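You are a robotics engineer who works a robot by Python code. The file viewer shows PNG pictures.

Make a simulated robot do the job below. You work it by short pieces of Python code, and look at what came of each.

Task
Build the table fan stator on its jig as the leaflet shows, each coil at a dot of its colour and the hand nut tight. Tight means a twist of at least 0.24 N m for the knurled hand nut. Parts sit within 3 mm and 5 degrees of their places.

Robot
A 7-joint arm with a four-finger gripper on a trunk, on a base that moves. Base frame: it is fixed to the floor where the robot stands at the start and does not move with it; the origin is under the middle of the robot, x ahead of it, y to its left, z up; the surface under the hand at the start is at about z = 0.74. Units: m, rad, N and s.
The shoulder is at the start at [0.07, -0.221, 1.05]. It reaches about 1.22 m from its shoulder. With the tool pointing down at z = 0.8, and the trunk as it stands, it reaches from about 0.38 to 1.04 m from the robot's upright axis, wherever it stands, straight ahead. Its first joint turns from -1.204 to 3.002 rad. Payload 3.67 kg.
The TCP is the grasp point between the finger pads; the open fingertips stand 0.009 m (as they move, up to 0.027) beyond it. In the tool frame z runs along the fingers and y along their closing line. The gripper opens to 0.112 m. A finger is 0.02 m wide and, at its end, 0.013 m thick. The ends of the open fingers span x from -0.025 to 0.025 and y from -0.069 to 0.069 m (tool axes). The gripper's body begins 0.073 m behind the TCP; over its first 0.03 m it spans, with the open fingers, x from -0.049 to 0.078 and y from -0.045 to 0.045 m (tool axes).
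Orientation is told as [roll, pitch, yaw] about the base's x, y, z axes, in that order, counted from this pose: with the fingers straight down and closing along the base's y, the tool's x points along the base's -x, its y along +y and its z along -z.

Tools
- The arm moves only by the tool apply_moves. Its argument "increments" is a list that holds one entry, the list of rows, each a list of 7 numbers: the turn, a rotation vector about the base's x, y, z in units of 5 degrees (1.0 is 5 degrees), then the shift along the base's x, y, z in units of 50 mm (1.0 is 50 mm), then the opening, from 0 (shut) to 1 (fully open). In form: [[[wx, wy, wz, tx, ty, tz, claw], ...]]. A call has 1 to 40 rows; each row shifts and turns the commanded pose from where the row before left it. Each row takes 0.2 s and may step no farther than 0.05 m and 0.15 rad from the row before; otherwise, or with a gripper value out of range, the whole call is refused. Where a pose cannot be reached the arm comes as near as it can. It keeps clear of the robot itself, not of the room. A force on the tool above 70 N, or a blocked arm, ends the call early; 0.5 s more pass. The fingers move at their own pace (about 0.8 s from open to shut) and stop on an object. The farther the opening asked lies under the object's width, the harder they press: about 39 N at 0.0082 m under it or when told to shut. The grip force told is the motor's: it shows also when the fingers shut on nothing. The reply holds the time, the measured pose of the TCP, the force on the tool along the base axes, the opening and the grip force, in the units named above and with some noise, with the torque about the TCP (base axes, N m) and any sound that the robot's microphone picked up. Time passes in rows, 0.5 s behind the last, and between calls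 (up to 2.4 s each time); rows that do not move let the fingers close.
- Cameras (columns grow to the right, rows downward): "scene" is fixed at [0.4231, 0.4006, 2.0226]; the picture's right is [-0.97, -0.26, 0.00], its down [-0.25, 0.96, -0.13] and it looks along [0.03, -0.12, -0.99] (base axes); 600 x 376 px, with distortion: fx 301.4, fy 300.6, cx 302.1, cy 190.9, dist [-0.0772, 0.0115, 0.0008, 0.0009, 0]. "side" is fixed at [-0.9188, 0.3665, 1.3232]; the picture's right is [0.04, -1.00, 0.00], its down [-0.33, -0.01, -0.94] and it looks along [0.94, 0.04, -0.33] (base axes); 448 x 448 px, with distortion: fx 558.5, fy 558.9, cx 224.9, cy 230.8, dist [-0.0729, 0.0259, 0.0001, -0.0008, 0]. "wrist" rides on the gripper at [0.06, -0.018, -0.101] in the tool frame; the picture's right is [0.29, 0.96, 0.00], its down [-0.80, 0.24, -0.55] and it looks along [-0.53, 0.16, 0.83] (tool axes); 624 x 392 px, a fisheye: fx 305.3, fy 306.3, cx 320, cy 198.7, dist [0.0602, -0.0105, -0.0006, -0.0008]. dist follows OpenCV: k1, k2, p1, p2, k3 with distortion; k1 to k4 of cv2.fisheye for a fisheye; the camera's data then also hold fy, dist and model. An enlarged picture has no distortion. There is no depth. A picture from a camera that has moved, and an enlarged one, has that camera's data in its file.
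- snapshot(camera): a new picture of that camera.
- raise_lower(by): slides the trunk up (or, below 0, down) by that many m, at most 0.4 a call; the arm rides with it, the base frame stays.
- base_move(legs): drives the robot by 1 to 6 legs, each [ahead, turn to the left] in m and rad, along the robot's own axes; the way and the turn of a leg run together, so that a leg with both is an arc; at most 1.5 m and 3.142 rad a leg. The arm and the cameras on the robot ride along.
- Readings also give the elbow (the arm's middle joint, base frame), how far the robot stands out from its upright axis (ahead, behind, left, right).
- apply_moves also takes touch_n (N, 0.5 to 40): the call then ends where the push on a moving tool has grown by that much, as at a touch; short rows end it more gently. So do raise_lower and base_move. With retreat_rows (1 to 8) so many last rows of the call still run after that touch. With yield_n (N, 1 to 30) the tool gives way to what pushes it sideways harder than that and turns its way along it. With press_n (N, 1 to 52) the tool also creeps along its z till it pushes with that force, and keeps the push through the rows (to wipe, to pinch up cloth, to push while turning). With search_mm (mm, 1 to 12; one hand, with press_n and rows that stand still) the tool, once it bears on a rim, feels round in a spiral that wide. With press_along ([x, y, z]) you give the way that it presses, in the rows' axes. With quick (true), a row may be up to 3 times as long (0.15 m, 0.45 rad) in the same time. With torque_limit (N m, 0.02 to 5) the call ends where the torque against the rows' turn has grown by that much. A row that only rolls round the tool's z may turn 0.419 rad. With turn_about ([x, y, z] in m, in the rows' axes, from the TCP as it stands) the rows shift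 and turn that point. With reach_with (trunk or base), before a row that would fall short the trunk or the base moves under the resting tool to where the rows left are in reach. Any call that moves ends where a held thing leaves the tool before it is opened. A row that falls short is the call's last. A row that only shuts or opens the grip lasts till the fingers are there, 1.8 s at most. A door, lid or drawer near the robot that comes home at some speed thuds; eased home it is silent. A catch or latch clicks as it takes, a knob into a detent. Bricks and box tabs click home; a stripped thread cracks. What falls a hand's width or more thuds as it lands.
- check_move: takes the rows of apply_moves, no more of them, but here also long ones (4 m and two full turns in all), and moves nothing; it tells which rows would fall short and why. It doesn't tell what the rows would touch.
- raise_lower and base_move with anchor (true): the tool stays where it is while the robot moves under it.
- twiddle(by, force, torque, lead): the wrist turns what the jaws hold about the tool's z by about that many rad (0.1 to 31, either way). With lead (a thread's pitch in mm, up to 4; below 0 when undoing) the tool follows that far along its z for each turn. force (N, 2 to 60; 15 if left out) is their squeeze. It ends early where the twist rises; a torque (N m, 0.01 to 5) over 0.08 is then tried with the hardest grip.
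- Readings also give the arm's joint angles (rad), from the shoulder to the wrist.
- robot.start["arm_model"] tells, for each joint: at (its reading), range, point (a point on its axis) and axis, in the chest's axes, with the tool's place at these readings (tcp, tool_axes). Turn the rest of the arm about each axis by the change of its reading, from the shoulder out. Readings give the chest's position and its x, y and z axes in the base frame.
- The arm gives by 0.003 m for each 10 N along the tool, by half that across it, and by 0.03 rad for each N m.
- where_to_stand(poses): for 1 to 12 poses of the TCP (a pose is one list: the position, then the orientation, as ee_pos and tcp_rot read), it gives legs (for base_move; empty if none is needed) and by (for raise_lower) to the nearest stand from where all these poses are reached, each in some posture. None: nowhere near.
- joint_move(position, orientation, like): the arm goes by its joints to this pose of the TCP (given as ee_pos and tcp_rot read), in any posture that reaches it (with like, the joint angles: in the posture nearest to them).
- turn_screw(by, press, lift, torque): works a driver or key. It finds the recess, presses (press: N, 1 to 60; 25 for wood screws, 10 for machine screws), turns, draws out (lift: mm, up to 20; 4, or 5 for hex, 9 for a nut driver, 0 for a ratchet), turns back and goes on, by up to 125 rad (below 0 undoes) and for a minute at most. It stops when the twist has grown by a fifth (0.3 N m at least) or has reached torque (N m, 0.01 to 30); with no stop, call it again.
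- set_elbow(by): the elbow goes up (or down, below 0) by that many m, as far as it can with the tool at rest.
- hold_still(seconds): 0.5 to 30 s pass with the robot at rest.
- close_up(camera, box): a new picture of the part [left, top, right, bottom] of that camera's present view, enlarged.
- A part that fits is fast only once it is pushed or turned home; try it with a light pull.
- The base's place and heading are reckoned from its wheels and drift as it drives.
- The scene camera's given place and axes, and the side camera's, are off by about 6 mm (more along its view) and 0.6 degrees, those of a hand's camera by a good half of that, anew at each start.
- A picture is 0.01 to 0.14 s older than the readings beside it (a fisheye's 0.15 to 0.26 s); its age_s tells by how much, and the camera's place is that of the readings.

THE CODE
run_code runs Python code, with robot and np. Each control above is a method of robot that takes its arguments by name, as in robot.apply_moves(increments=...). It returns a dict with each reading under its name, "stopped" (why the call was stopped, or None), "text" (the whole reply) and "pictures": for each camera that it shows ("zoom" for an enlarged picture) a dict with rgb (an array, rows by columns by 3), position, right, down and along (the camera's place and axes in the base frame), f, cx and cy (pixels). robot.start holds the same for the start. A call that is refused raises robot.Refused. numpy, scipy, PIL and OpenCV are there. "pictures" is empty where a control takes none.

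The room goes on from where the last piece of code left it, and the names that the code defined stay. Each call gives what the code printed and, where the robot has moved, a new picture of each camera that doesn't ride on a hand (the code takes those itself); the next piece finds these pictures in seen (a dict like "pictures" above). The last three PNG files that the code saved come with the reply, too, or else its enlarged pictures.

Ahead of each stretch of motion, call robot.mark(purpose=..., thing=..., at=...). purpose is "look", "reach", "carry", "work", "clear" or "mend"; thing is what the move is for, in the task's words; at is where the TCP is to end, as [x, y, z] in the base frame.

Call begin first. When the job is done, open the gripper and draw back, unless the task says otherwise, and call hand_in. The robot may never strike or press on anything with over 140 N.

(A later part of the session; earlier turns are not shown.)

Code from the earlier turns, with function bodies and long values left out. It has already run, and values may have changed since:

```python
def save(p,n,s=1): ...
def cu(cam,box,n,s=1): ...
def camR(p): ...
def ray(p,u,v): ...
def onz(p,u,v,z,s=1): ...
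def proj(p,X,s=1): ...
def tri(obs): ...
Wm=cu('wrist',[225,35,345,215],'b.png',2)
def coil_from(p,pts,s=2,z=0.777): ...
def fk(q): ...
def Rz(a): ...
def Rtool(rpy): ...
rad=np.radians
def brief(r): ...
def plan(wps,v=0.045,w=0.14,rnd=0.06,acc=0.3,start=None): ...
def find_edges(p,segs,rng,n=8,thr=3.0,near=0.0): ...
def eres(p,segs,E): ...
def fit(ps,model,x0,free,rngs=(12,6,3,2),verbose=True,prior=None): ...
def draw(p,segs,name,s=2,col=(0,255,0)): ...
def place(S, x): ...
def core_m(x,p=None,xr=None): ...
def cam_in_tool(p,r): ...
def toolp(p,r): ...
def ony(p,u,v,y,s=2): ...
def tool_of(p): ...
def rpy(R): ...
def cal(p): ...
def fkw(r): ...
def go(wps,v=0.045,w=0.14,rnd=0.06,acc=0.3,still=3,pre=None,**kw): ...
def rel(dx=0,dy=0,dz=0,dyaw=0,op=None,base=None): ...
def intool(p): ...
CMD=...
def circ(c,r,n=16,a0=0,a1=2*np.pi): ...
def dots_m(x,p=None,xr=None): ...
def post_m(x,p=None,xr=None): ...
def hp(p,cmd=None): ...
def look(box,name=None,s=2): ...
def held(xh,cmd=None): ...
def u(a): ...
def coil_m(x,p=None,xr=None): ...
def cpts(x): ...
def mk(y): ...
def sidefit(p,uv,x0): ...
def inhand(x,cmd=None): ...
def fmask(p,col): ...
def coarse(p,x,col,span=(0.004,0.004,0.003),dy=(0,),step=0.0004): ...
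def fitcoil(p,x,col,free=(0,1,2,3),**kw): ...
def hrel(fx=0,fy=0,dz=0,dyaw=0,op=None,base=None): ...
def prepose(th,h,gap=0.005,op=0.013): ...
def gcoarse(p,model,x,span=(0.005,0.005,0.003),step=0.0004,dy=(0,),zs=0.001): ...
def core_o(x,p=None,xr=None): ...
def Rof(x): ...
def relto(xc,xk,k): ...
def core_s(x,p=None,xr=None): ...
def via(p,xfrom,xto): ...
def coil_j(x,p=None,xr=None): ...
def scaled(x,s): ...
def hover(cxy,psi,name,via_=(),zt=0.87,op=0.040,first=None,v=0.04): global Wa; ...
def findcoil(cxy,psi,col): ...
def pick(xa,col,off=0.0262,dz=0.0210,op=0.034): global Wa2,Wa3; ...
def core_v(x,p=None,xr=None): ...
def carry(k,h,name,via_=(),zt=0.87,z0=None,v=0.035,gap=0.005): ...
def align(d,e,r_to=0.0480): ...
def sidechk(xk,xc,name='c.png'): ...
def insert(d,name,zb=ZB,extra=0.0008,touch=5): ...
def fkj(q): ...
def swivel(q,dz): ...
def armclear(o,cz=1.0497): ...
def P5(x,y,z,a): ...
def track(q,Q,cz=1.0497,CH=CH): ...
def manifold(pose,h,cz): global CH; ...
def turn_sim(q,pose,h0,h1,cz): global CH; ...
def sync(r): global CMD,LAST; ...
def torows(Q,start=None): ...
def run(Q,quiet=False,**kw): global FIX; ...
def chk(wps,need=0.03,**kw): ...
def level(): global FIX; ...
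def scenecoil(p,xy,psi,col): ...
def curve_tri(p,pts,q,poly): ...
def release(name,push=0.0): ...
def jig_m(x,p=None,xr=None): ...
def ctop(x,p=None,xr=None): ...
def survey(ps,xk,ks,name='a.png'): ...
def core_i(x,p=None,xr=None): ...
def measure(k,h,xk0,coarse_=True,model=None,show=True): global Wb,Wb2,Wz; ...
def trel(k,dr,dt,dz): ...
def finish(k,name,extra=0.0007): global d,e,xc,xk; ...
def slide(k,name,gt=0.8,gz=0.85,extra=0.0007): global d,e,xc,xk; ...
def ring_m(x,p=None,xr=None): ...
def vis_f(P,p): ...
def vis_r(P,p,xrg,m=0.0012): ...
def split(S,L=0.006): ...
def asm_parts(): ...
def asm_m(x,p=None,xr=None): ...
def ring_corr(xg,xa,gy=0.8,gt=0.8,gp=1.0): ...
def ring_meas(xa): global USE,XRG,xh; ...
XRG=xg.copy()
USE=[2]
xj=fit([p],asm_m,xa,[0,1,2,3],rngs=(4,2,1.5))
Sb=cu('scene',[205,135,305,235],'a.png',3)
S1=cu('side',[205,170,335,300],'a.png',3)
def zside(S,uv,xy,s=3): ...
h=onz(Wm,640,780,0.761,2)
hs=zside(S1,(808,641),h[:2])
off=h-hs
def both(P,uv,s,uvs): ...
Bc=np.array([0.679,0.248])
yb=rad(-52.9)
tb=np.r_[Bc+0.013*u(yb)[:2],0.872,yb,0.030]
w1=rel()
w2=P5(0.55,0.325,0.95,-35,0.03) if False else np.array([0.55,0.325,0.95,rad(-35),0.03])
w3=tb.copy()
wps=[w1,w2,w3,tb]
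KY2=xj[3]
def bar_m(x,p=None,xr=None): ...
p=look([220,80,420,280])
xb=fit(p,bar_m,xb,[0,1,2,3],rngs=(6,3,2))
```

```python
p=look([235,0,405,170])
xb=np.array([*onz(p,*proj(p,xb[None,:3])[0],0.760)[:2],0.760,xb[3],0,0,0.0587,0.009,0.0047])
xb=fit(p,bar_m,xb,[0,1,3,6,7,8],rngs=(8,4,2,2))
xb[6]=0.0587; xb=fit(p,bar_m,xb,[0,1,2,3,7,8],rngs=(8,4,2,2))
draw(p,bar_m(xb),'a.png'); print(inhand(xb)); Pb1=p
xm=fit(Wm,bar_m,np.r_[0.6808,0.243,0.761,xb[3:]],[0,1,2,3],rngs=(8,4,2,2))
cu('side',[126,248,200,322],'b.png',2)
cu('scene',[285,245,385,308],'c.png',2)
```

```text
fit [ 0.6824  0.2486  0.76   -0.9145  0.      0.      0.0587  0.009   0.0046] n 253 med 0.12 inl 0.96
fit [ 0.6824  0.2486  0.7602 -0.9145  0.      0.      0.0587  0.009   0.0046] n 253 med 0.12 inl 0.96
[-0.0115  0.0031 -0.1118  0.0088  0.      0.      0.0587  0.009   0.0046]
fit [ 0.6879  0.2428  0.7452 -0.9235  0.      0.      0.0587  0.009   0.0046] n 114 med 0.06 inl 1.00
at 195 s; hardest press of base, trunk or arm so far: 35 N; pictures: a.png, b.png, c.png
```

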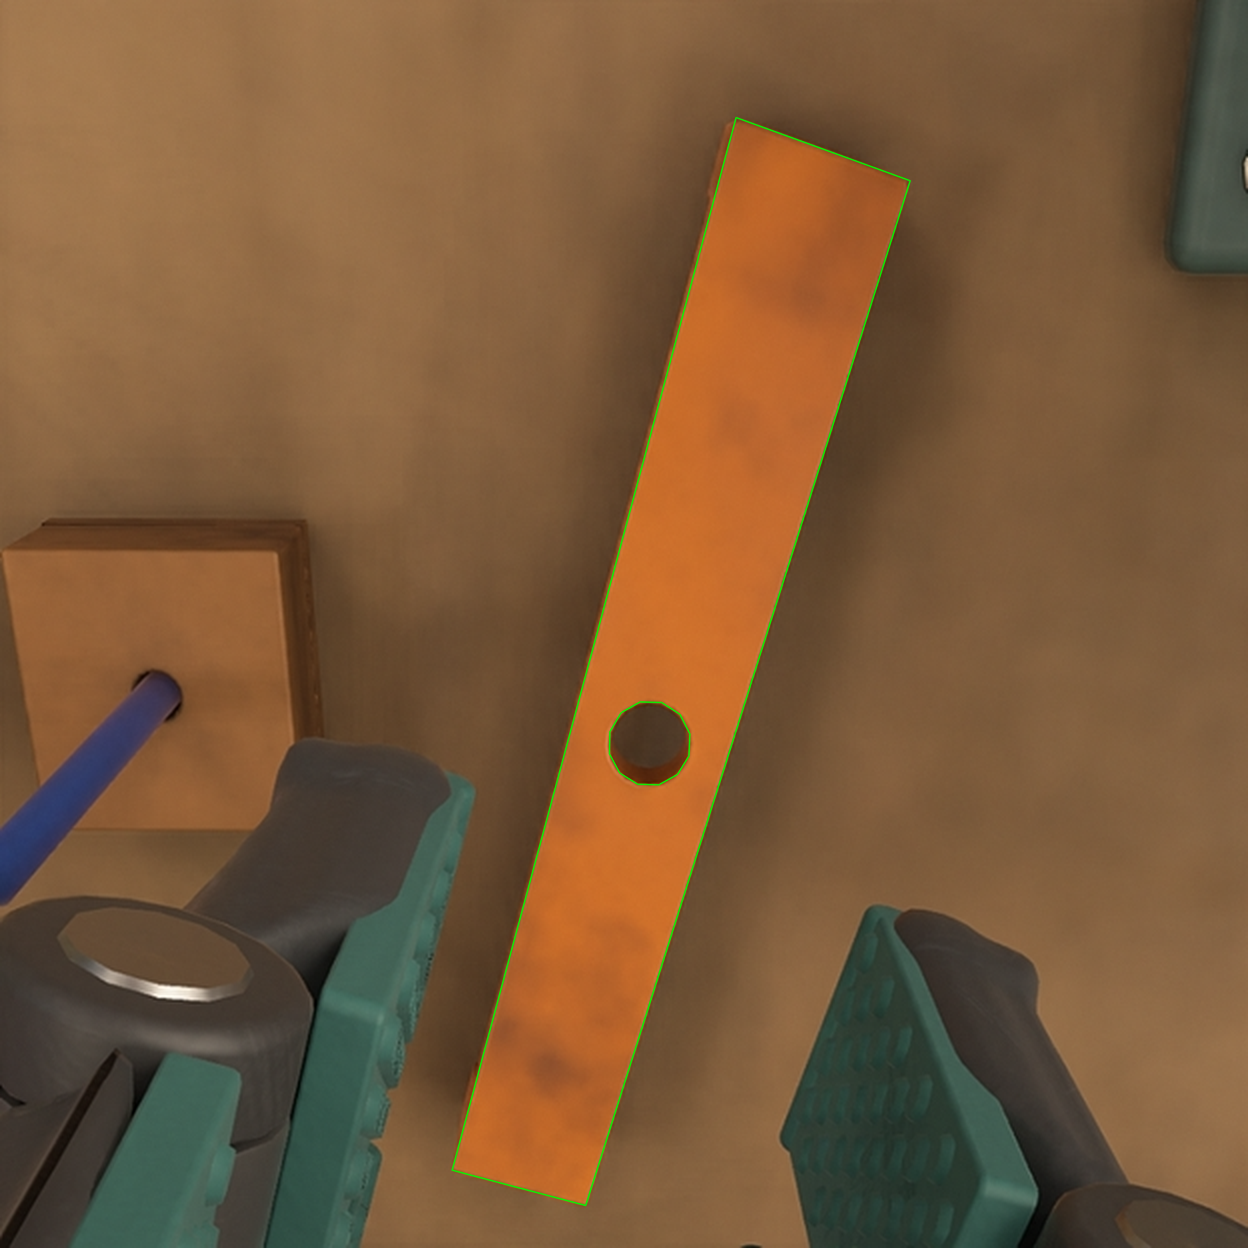

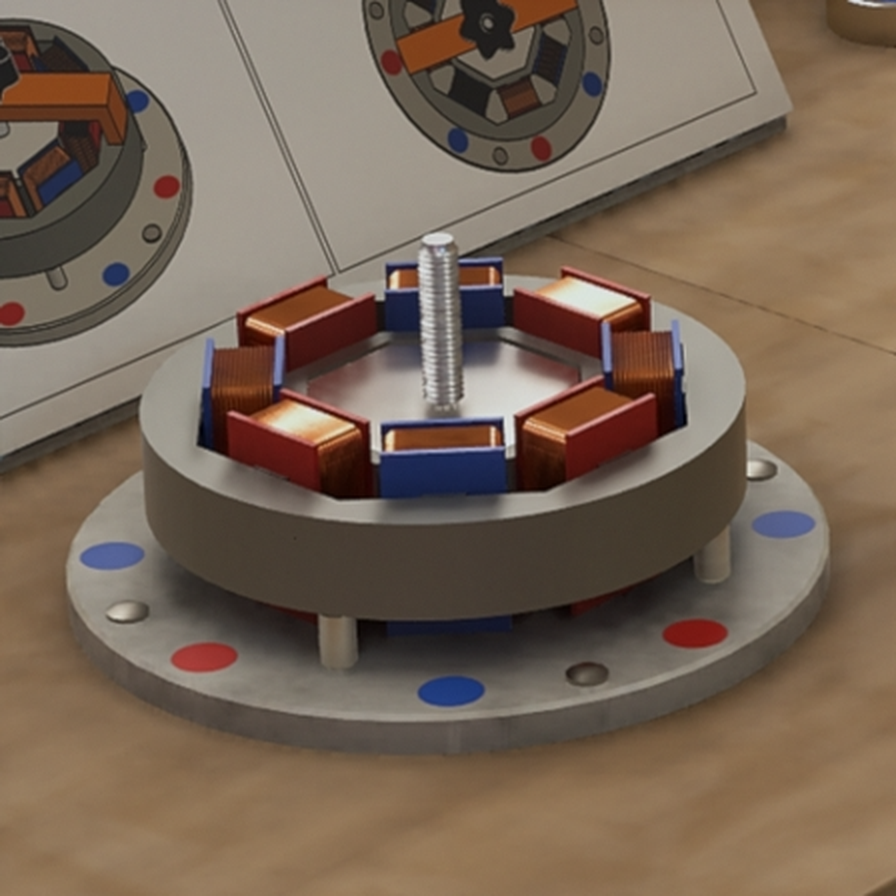

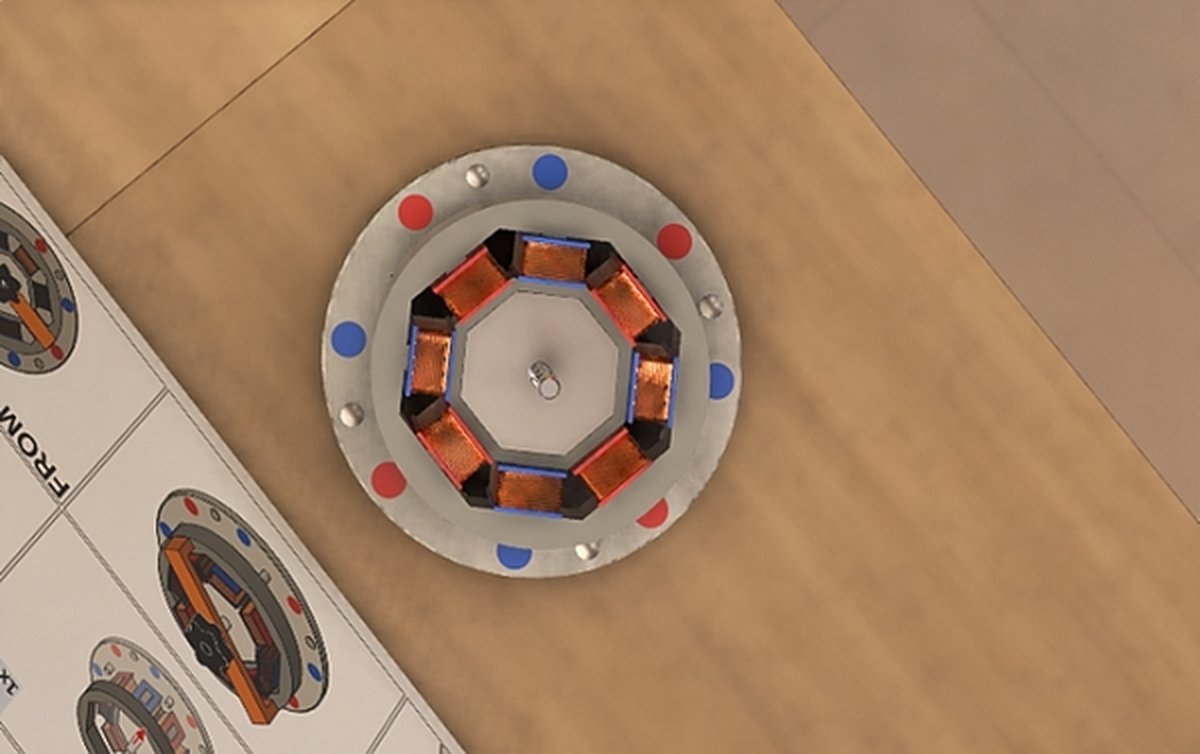

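```python
gb=np.r_[xb[:2]+0.011*u(xb[3])[:2],0.797,xb[3],0.030]
q1=gb.copy(); q1[2]=0.85
r=go([q1,gb],v=0.022,rnd=0.01,still=2)
p=look([215,0,425,230])
xb2=gcoarse(p,bar_m,xb,span=(0.004,0.004,0.003),dy=(-0.01,0,0.01))
xb2=fit(p,bar_m,xb2,[0,1,2,3],rngs=(6,3,2))
draw(p,bar_m(xb2),'a.png'); print(inhand(xb2))
cu('side',[205,140,335,270],'b.png',2)
```

```text
{'t': 196.8, 'stopped': None, 'ee_pos': [0.6902, 0.2406, 0.7963], 'tcp_rot': [-0.004, 0.004, -0.911], 'wrist_force': [0.3, -1.1, 0.4], 'ft_torque': [0.0, -0.02, -0.03], 'grip_width': 0.0293, 'grasp_force': 0.0, 'joint angles': [1.833, 0.958, 0.766, 1.934, 1.51, 0.967, -0.487], 'elbow': [0.7224, -0.1562, 1.295]}
  extra: {'mean force': [0.38, 0.51, -0.11], "joints allow a turn about the tool's z of": [3.491, -2.443], 'hardest press of base, trunk or arm so far': '35 N', 'stops so far': 1}
gcoarse 0.81 fit [ 0.6821  0.2503  0.7579 -0.9155  0.      0.      0.0587  0.009   0.0046] n 253 med 0.20 inl 0.95
[-0.0125  0.0008 -0.0391 -0.0011  0.      0.      0.0587  0.009   0.0046]
at 197 s; hardest press of base, trunk or arm so far: 35 N; pictures: scene, side, a.png, b.png
```

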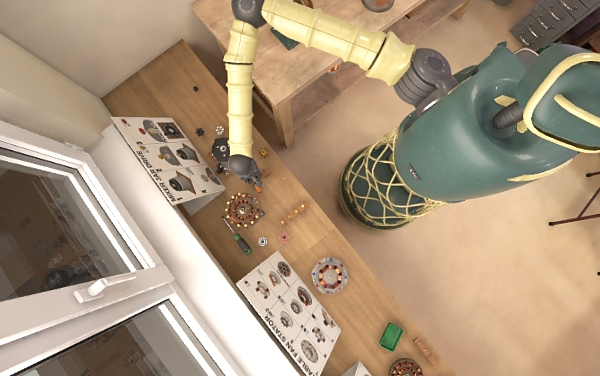

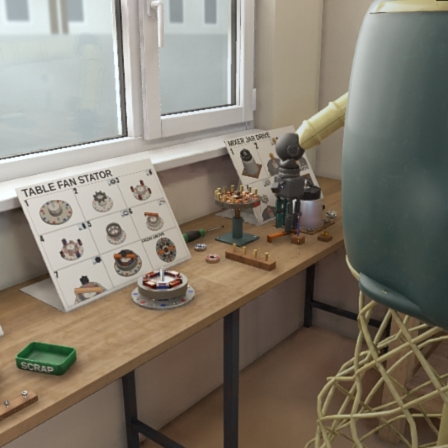

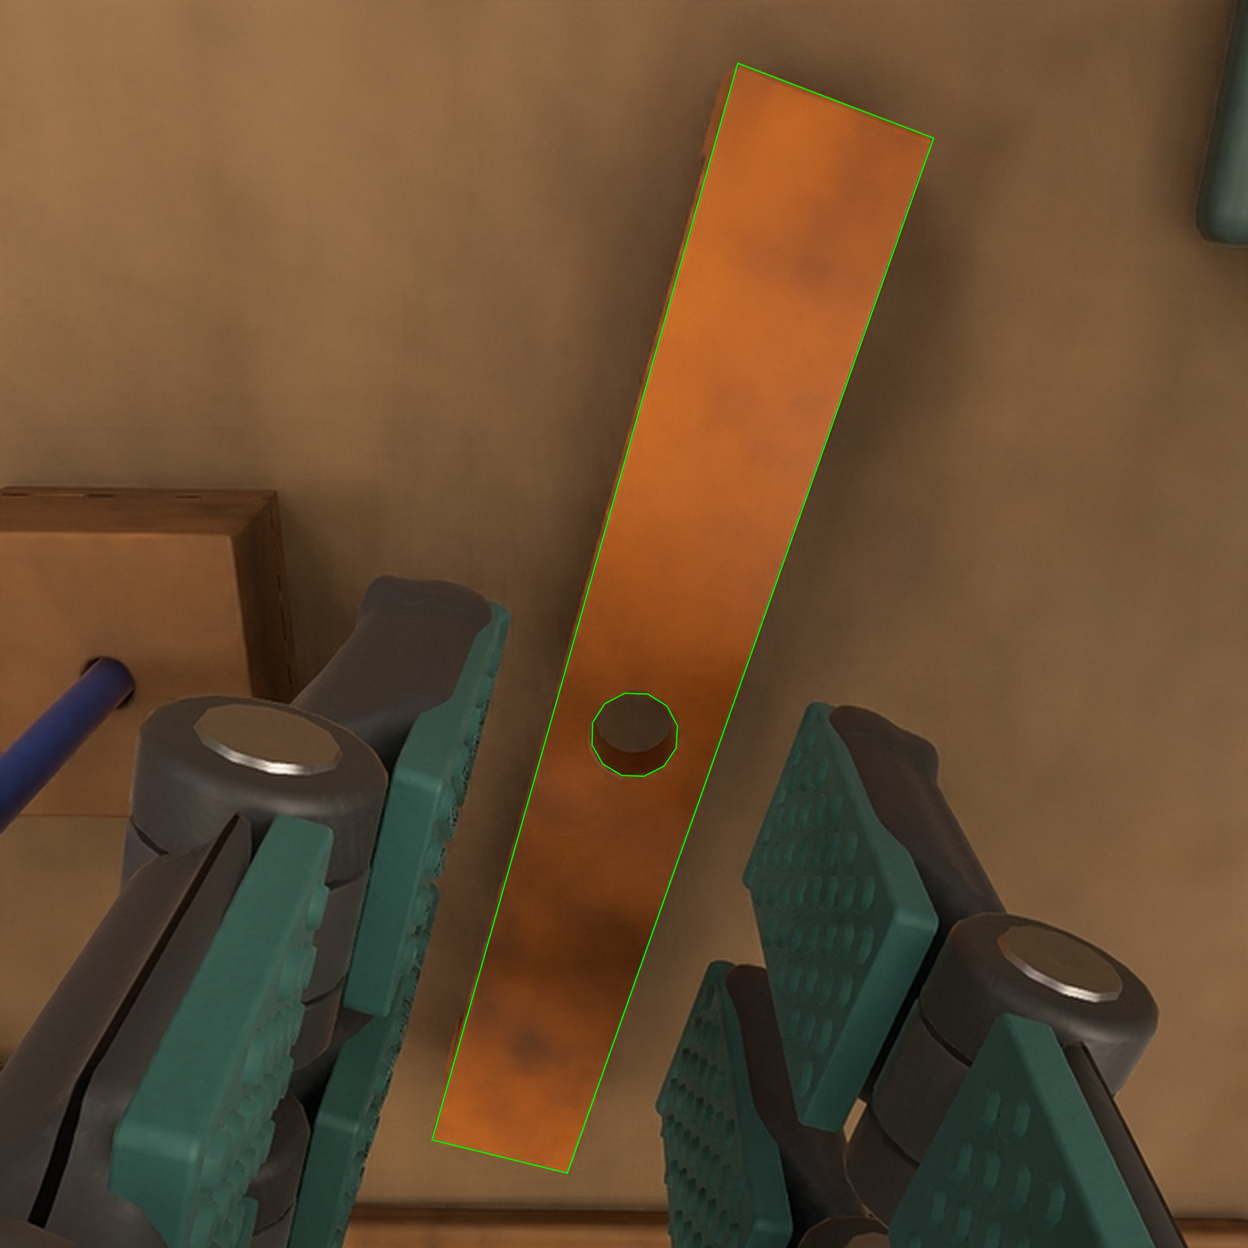

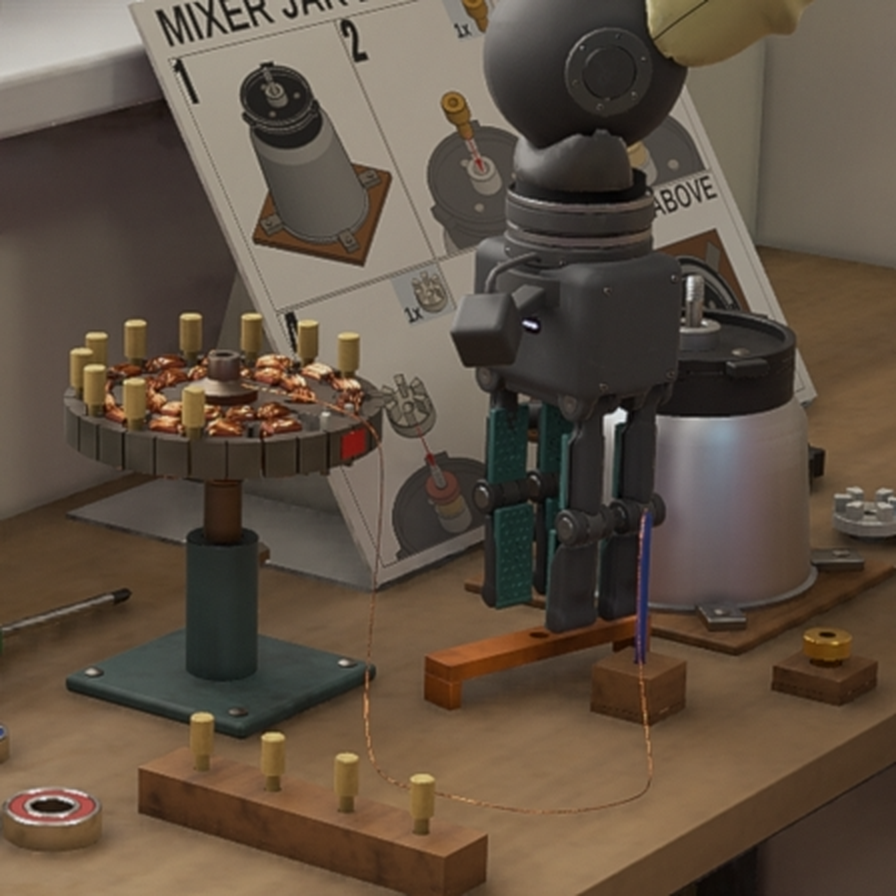

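```python
gb=hrel(0,0.0007); gb[2]=0.7755
Q=plan([gb],v=0.012); Q=np.vstack([Q,gb,rel(op=0.0,base=gb),rel(op=0.0,base=gb)])
r=run(Q)
p=look([200,0,440,250])
xb3=gcoarse(p,bar_m,xb2,span=(0.003,0.003,0.003),dy=(-0.01,0,0.01))
xb3=fit(p,bar_m,xb3,[0,1,2,3],rngs=(6,3,2))
draw(p,bar_m(xb3),'a.png'); print(inhand(xb3))
cu('side',[255,180,335,260],'b.png',2)
```

```text
{'t': 198.7, 'stopped': None, 'ee_pos': [0.6908, 0.2396, 0.7754], 'tcp_rot': [-0.005, 0.004, -0.911], 'wrist_force': [-0.6, -0.4, -0.3], 'ft_torque': [-0.03, 0.0, 0.0], 'grip_width': 0.0181, 'grasp_force': 38.9, 'joint angles': [1.799, 0.941, 0.759, 1.911, 1.496, 0.935, -0.482], 'elbow': [0.7277, -0.1446, 1.2841]}
  extra: {'mean force': [0.33, -0.28, 0.25], "joints allow a turn about the tool's z of": [3.491, -2.443], 'hardest press of base, trunk or arm so far': '35 N', 'stops so far': 1}
gcoarse 0.74 fit [ 0.6818  0.2506  0.7588 -0.9147  0.      0.      0.0587  0.009   0.0046] n 254 med 0.22 inl 0.88
[-0.0129  0.     -0.0167 -0.0002  0.      0.      0.0587  0.009   0.0046]
at 199 s; hardest press of base, trunk or arm so far: 35 N; pictures: scene, side, a.png, b.png
```

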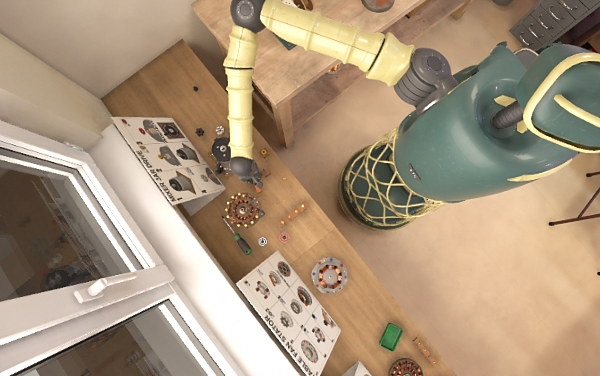

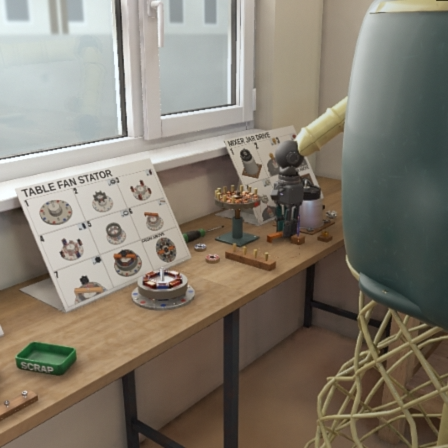

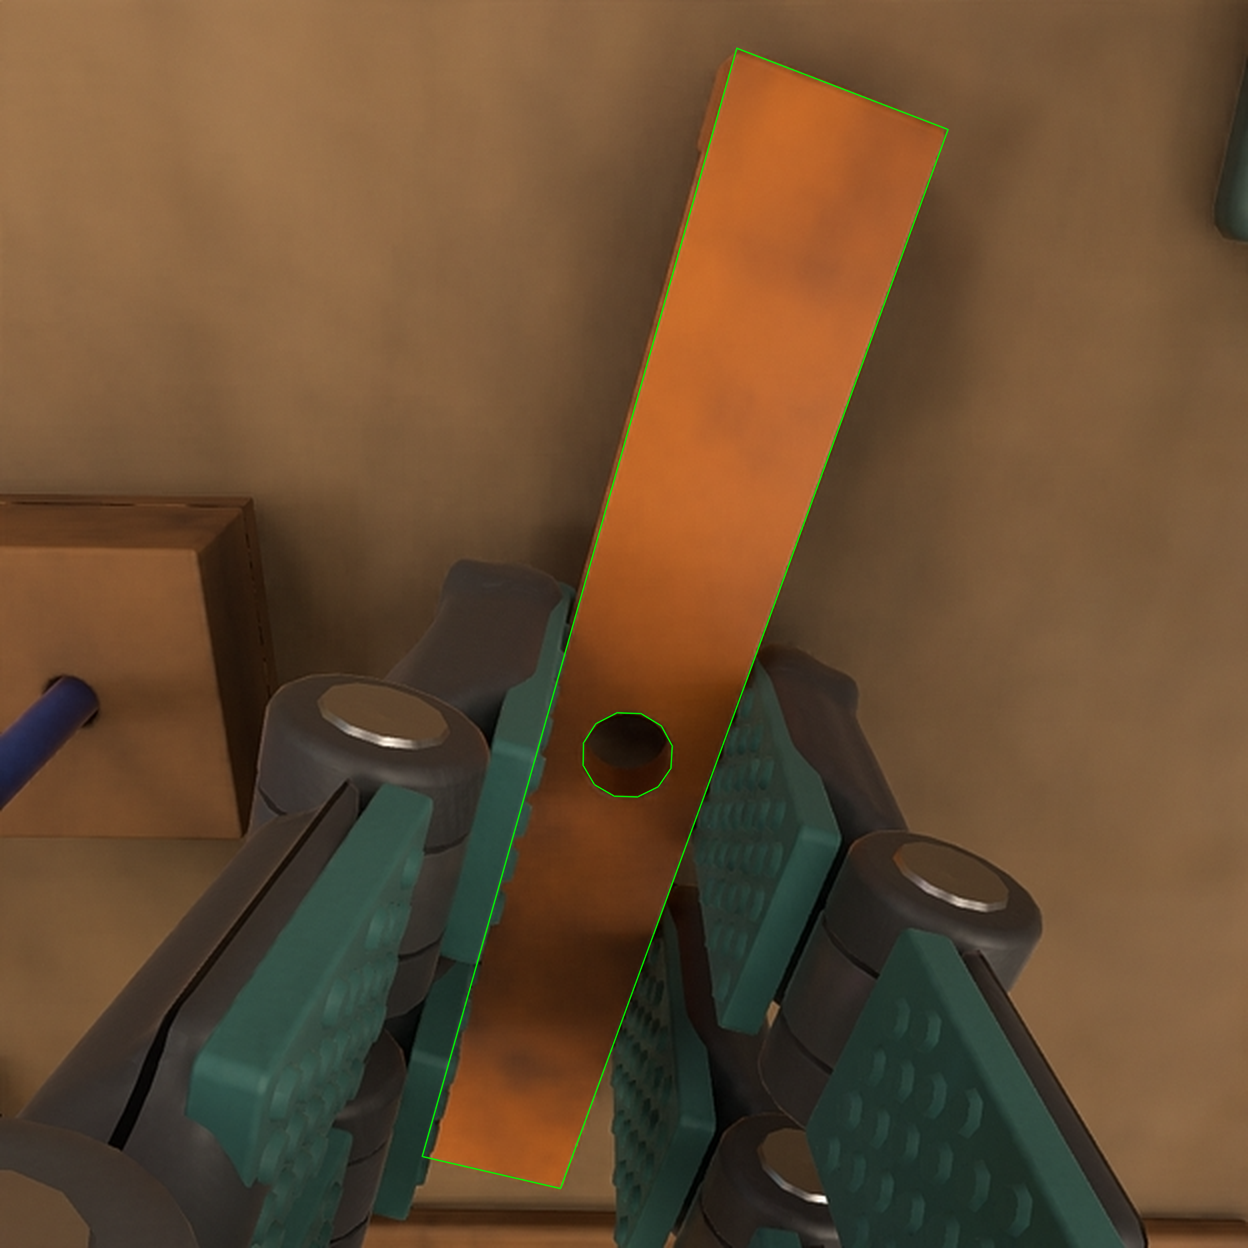

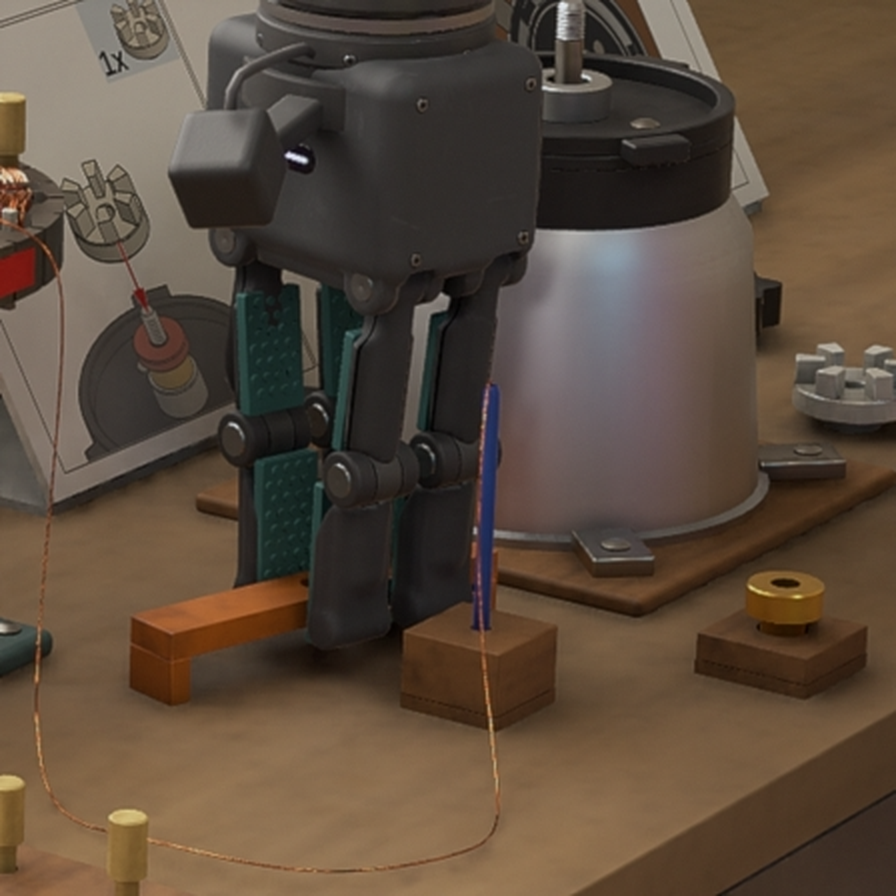

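```python
bh=inhand(xb3); yj=KY2-np.pi/4-bh[3]
tj=np.r_[np.array([0.2685,0.5577])-(Rz(yj)@bh[:3])[:2],0.844,yj,0.0]
robot.mark(purpose='carry',thing='clamp bar',at=[float(tj[0]),float(tj[1]),0.817])
w1=rel(); w1[2]=0.958
w2=np.array([0.55,0.325,0.958,CMD[3]+0.1,0])
w3=tj.copy(); w3[2]=0.885
wps=[w1,w2,w3,tj]
if chk(wps,rnd=[0.04,0.06,0.03]):
    level()
    r=go(wps,rnd=[0.04,0.06,0.03],acc=0.22,still=3)
p=look([150,0,490,280],'a.png')
cu('side',[126,228,200,302],'b.png',2)
```

```text
20 rows: every row is in reach | winder clearance 0.112 elbow end [0.5766 0.2601 1.3085] min z 1.29 max nd 0.55 lim [0.9  0.5  1.5  0.39 1.18 0.83 2.47]
{'t': 203.6, 'stopped': None, 'ee_pos': [0.2784, 0.5482, 0.8435], 'tcp_rot': [0.007, -0.001, -0.629], 'wrist_force': [-0.5, -0.1, -1.8], 'ft_torque': [0.01, 0.0, 0.0], 'grip_width': 0.0181, 'grasp_force': 39.2, 'joint angles': [1.752, 0.093, 1.037, 1.815, 1.628, 1.03, -0.044], 'elbow': [0.5753, 0.2601, 1.3098]}
  extra: {'mean force': [-0.38, 0.29, -1.68], "joints allow a turn about the tool's z of": [3.491, -2.967], 'hardest press of base, trunk or arm so far': '35 N', 'stops so far': 1}
at 204 s; hardest press of base, trunk or arm so far: 35 N; pictures: scene, side, a.png, b.png
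```

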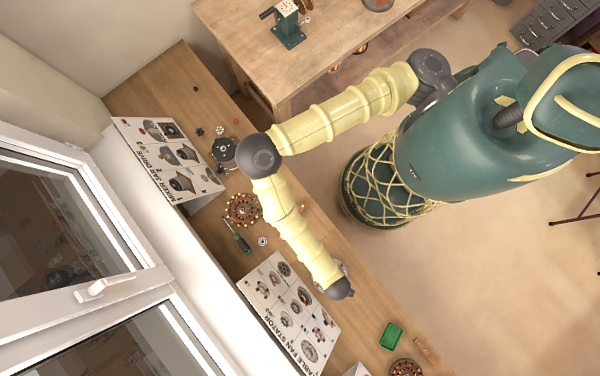

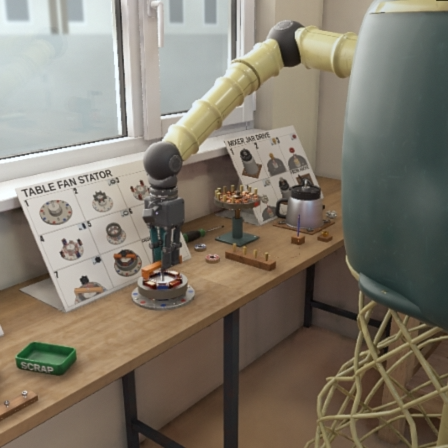

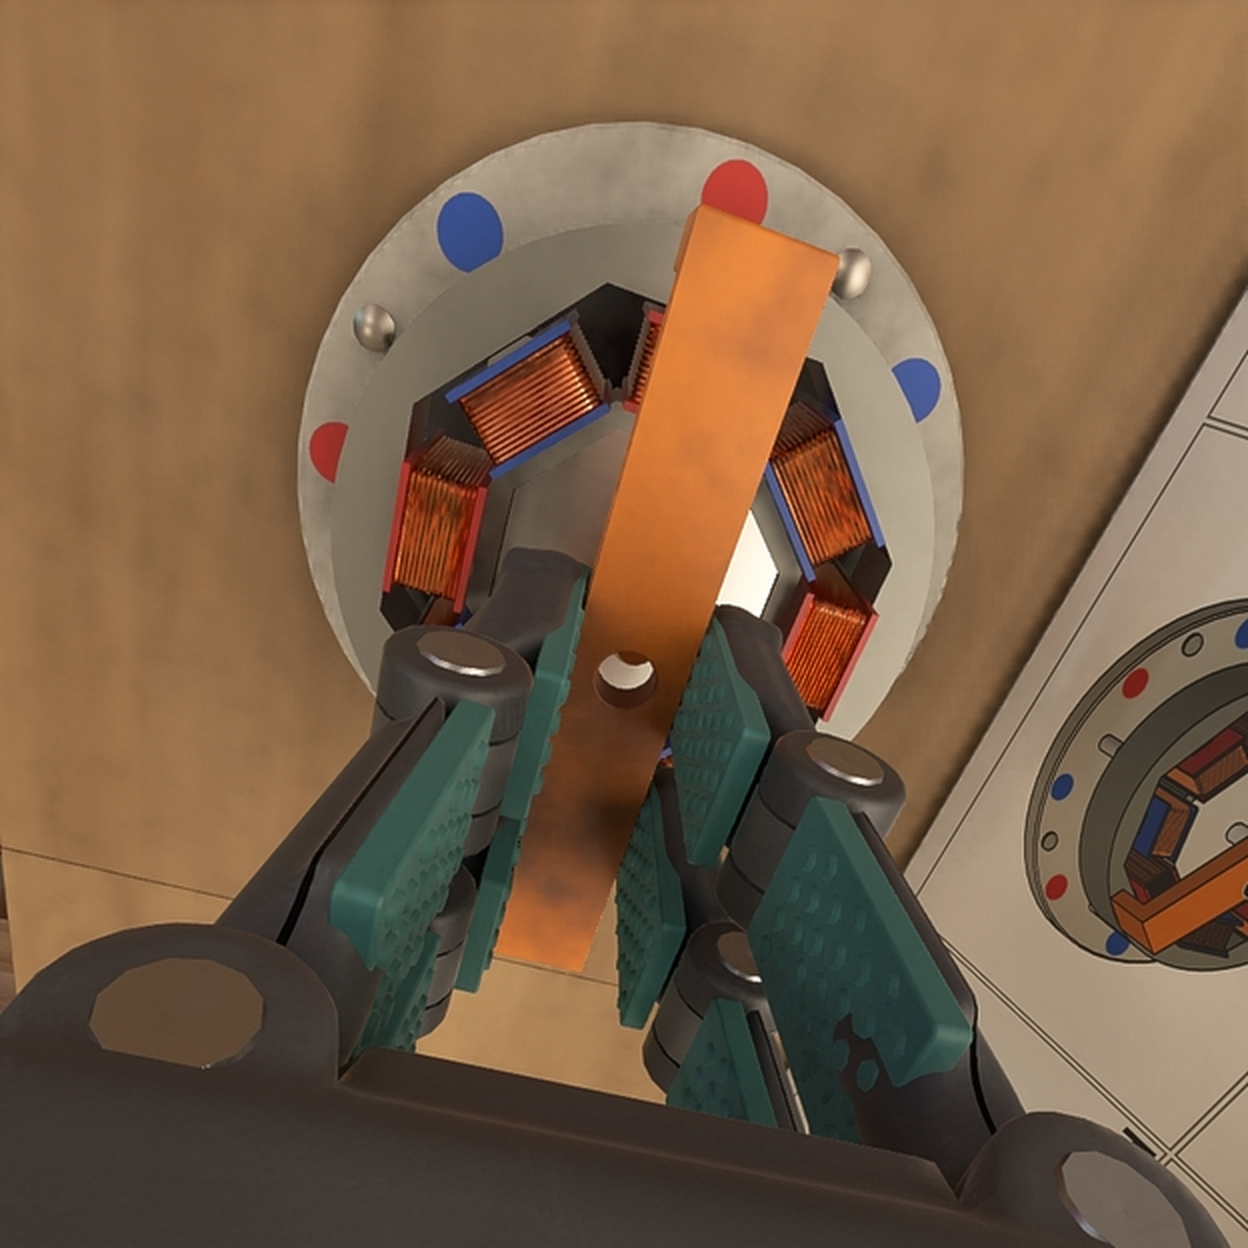

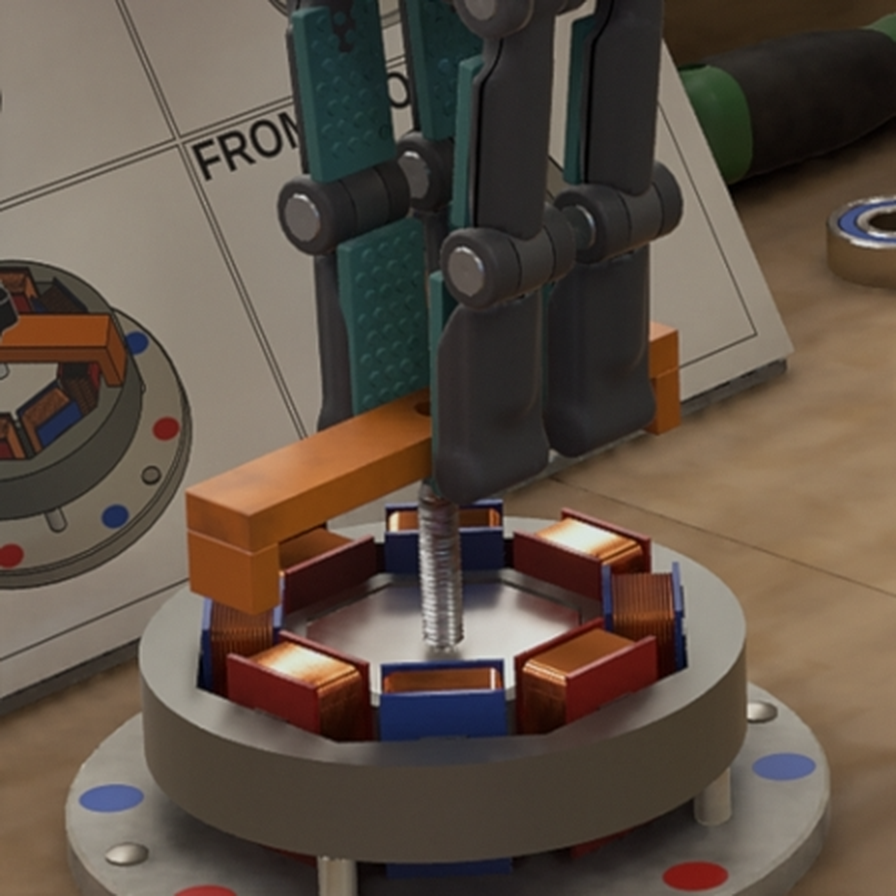

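```python
pref=intool(p)
FPOLY=np.array([[690,195],[850,250],[730,600],[790,620],[825,725],[910,760],[1248,1248],[0,1248],[0,1000],[365,720],[375,630],[465,615],[500,540],[592,550]],np.float32)
AP=asm_parts()+[split(ring_m(np.array([0,0,0,0,0,0,0.047,0.0587])))]
def vis_r(P,p,xrg,m=0.0012):
    Pl=P-xrg[:3]; C=p['position']-xrg[:3]; t=(0-Pl[:,2])/(C[2]-Pl[:,2]); X=Pl+(C-Pl)*t[:,None]
    return ~((Pl[:,2]<-0.01)&(np.linalg.norm(X[:,:2],axis=1)<0.0587+m))
def jig_meas(p,xa):
    global USE,XRG
    XRG=xa.copy(); USE=[1,2,3]
    xa=gcoarse(p,asm_m,xa,span=(0.004,0.004,0.003),dy=(-0.01,0,0.01)); XRG=xa.copy()
    xa=fit(p,asm_m,xa,[0,1,2,3],rngs=(4,2,1.5)); S=asm_m(xa,p)
    USE=[2]; xj=fit(p,asm_m,xa,[0,1,2,3],rngs=(4,2,1.5))
    return xa,xj,S
xa,xj,S=jig_meas(p,np.r_[0.2685,0.5577,0.7795,0.149,0,0])
xb4=fit(p,bar_m,held(bh),[0,1,2,3,4,5],rngs=(6,3,2),prior={4:0.003}); print(inhand(xb4))
draw(p,np.concatenate([S,bar_m(xb4)]),'a.png')
pz=look([290,125,350,185])
draw(pz,np.concatenate([circ(xb4[:3],0.0046,24),circ(xb4[:3]-[0,0,0.008],0.0046,24),circ(xj[:3]+[0,0,0.0325],0.003,24),circ(xj[:3]+[0,0,0.0315],0.004,24)]),'b.png')
print((xj[:3]-xb4[:3])*1000, xj[3]-np.pi/4-xb4[3])
```

```text
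gcoarse 0.77 fit [0.2698 0.5591 0.7798 0.1552 0.     0.    ] n 348 med 0.23 inl 0.95
fit [0.2699 0.5591 0.7803 0.1573 0.     0.    ] n 31 med 0.02 inl 1.00
fit [ 0.2686  0.5577  0.8275 -0.6299 -0.0001 -0.0246  0.0587  0.009   0.0046] n 174 med 0.20 inl 0.87
[-0.0128  0.0001 -0.0165 -0.0015  0.0144 -0.02    0.0587  0.009   0.0046]
[  1.2593   1.389  -47.1885] 0.0017492371465656076
at 204 s; hardest press of base, trunk or arm so far: 35 N; pictures: a.png, b.png
```

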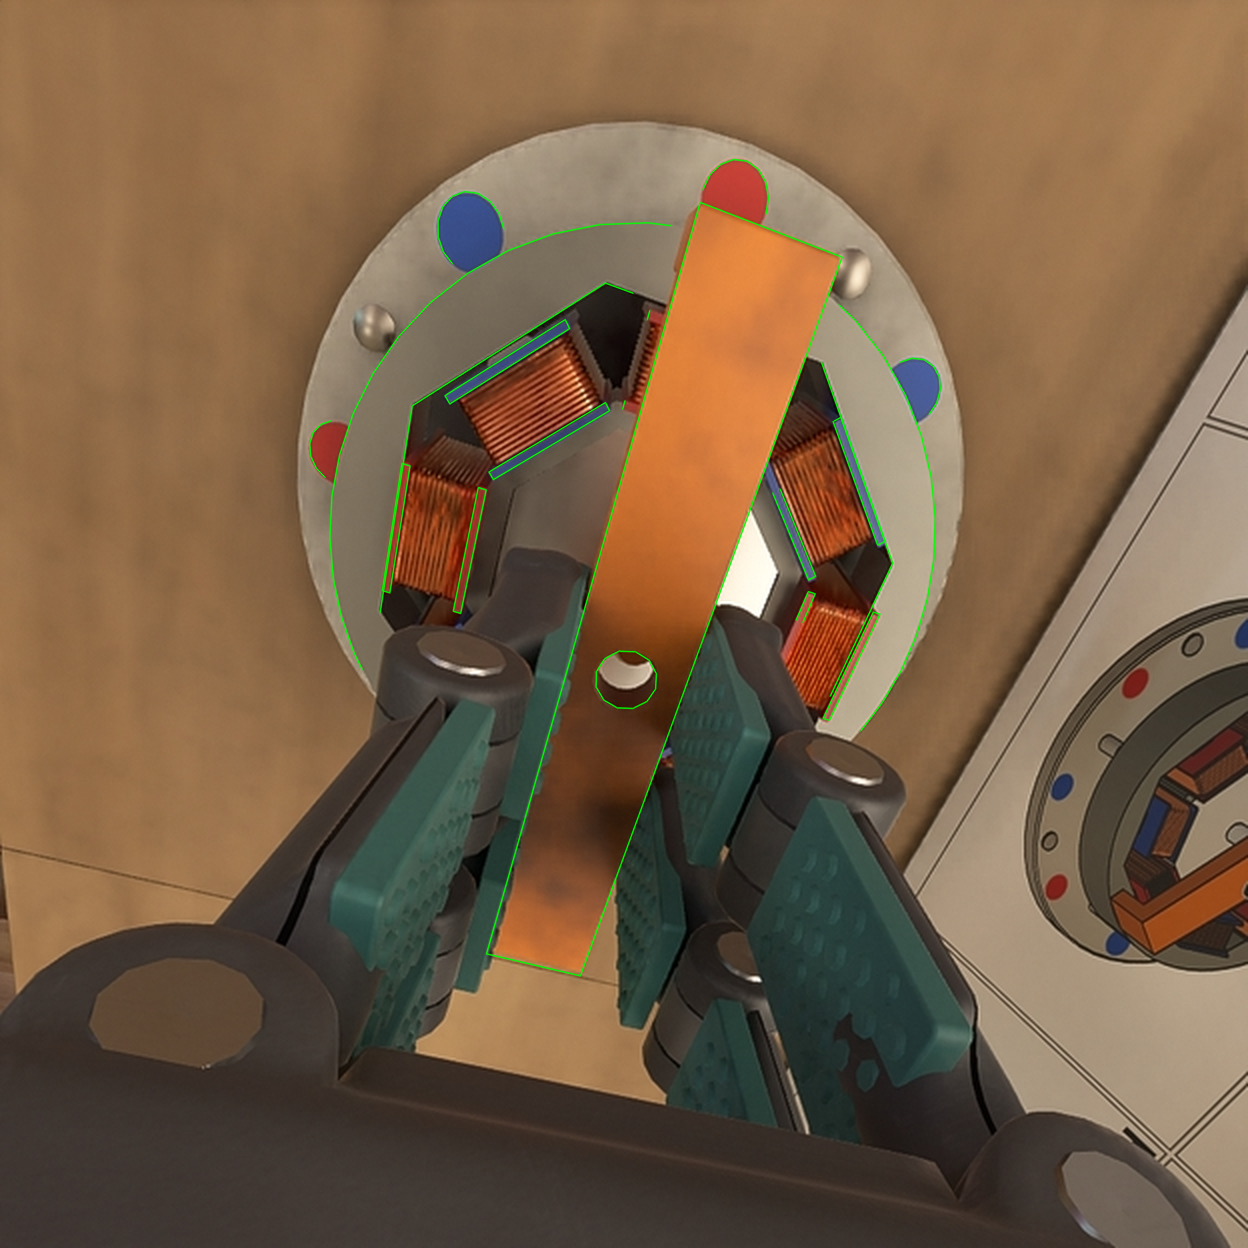

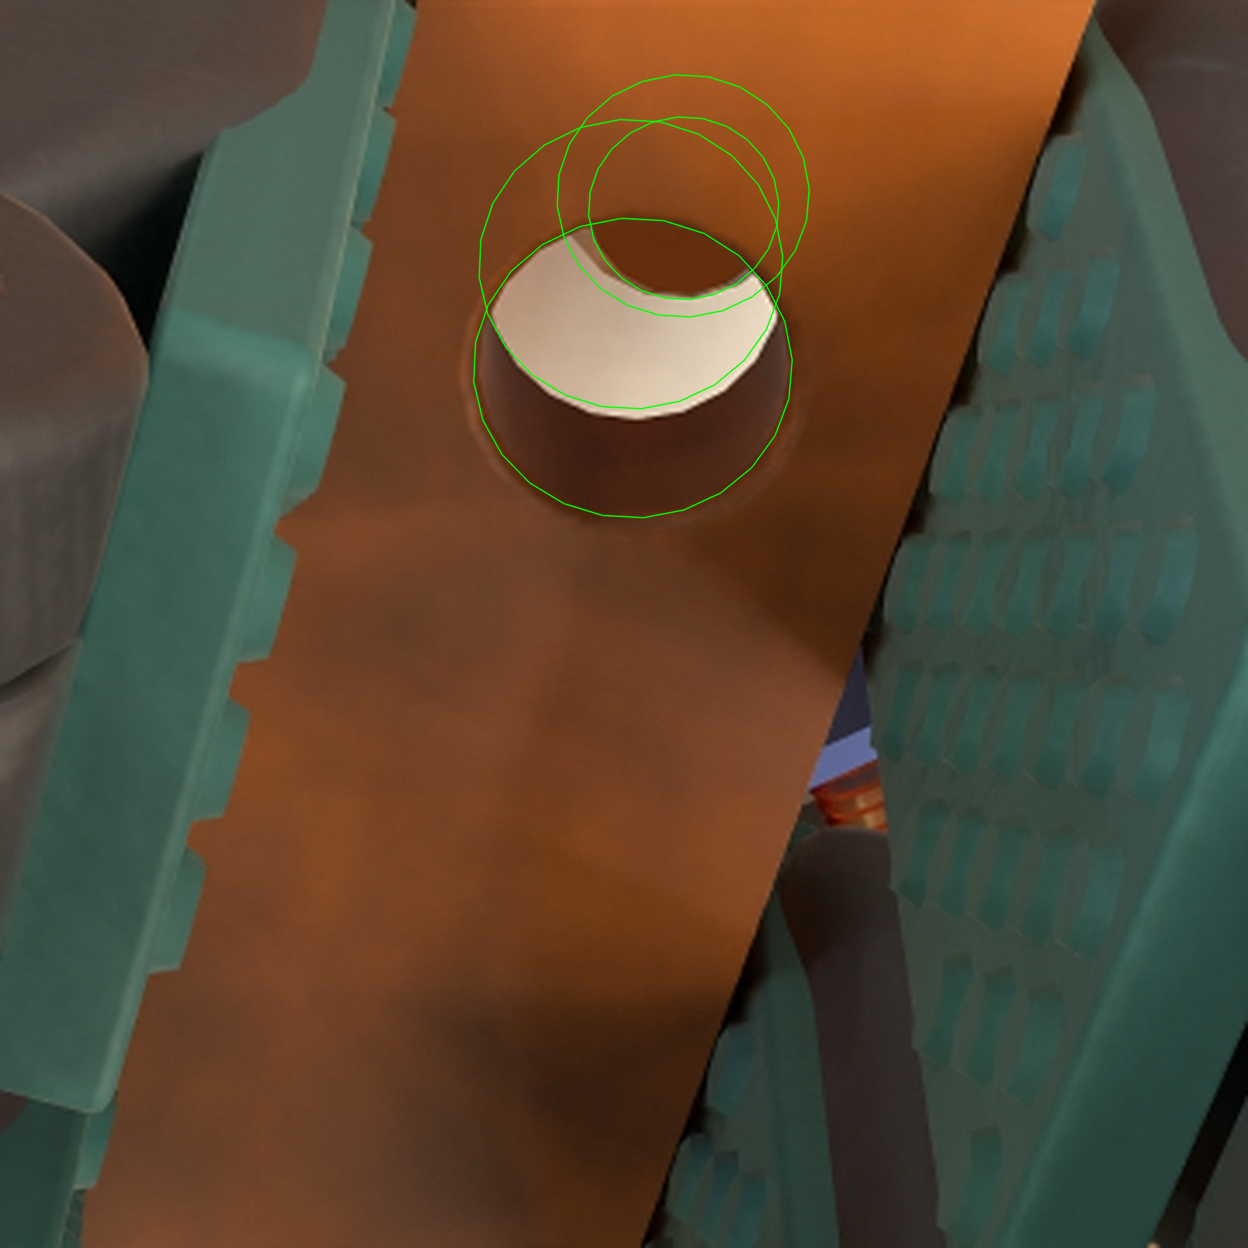

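```python
r=go([rel(0.0010,0.0011,-0.0055)],v=0.003,acc=0.5,still=2)
def bar_meas(xa):
    p=look([150,0,490,280]); xa,xj,S=jig_meas(p,xa)
    xb4=fit(p,bar_m,held(bh),[0,1,2,3,4,5],rngs=(6,3,2),prior={4:0.003}); print(inhand(xb4))
    pz=look([290,125,350,185])
    draw(pz,np.concatenate([circ(xb4[:3],0.0046,24),circ(xj[:3]+[0,0,0.0325],0.003,24)]),'b.png',1)
    print((xj[:3]-xb4[:3])*1000, xj[3]-np.pi/4-xb4[3]); return p,xa,xj,xb4
p,xa,xj,xb4=bar_meas(xa)
```

```text
{'t': 204.9, 'stopped': None, 'ee_pos': [0.2805, 0.5495, 0.8381], 'tcp_rot': [0.007, -0.001, -0.629], 'wrist_force': [-0.1, -0.2, -1.9], 'ft_torque': [-0.02, -0.03, -0.05], 'grip_width': 0.0181, 'grasp_force': 39.1, 'joint angles': [1.745, 0.093, 1.033, 1.805, 1.627, 1.028, -0.051], 'elbow': [0.577, 0.2585, 1.3032]}
  extra: {'mean force': [-0.06, -0.02, -1.68], "joints allow a turn about the tool's z of": [3.491, -2.793], 'hardest press of base, trunk or arm so far': '35 N', 'stops so far': 1}
gcoarse 0.78 fit [0.268  0.5581 0.7793 0.1561 0.     0.    ] n 359 med 0.24 inl 0.93
fit [0.2679 0.5581 0.7799 0.1579 0.     0.    ] n 32 med 0.03 inl 1.00
fit [ 0.2696  0.5588  0.8218 -0.6278 -0.0001 -0.008   0.0587  0.009   0.0046] n 174 med 0.20 inl 0.83
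[-0.0128  0.0001 -0.0167  0.0005  0.0046 -0.0065  0.0587  0.009   0.0046]
[ -1.7478  -0.7766 -41.9207] 0.00035709708947129215
at 205 s; hardest press of base, trunk or arm so far: 35 N; pictures: scene, side, b.png
```

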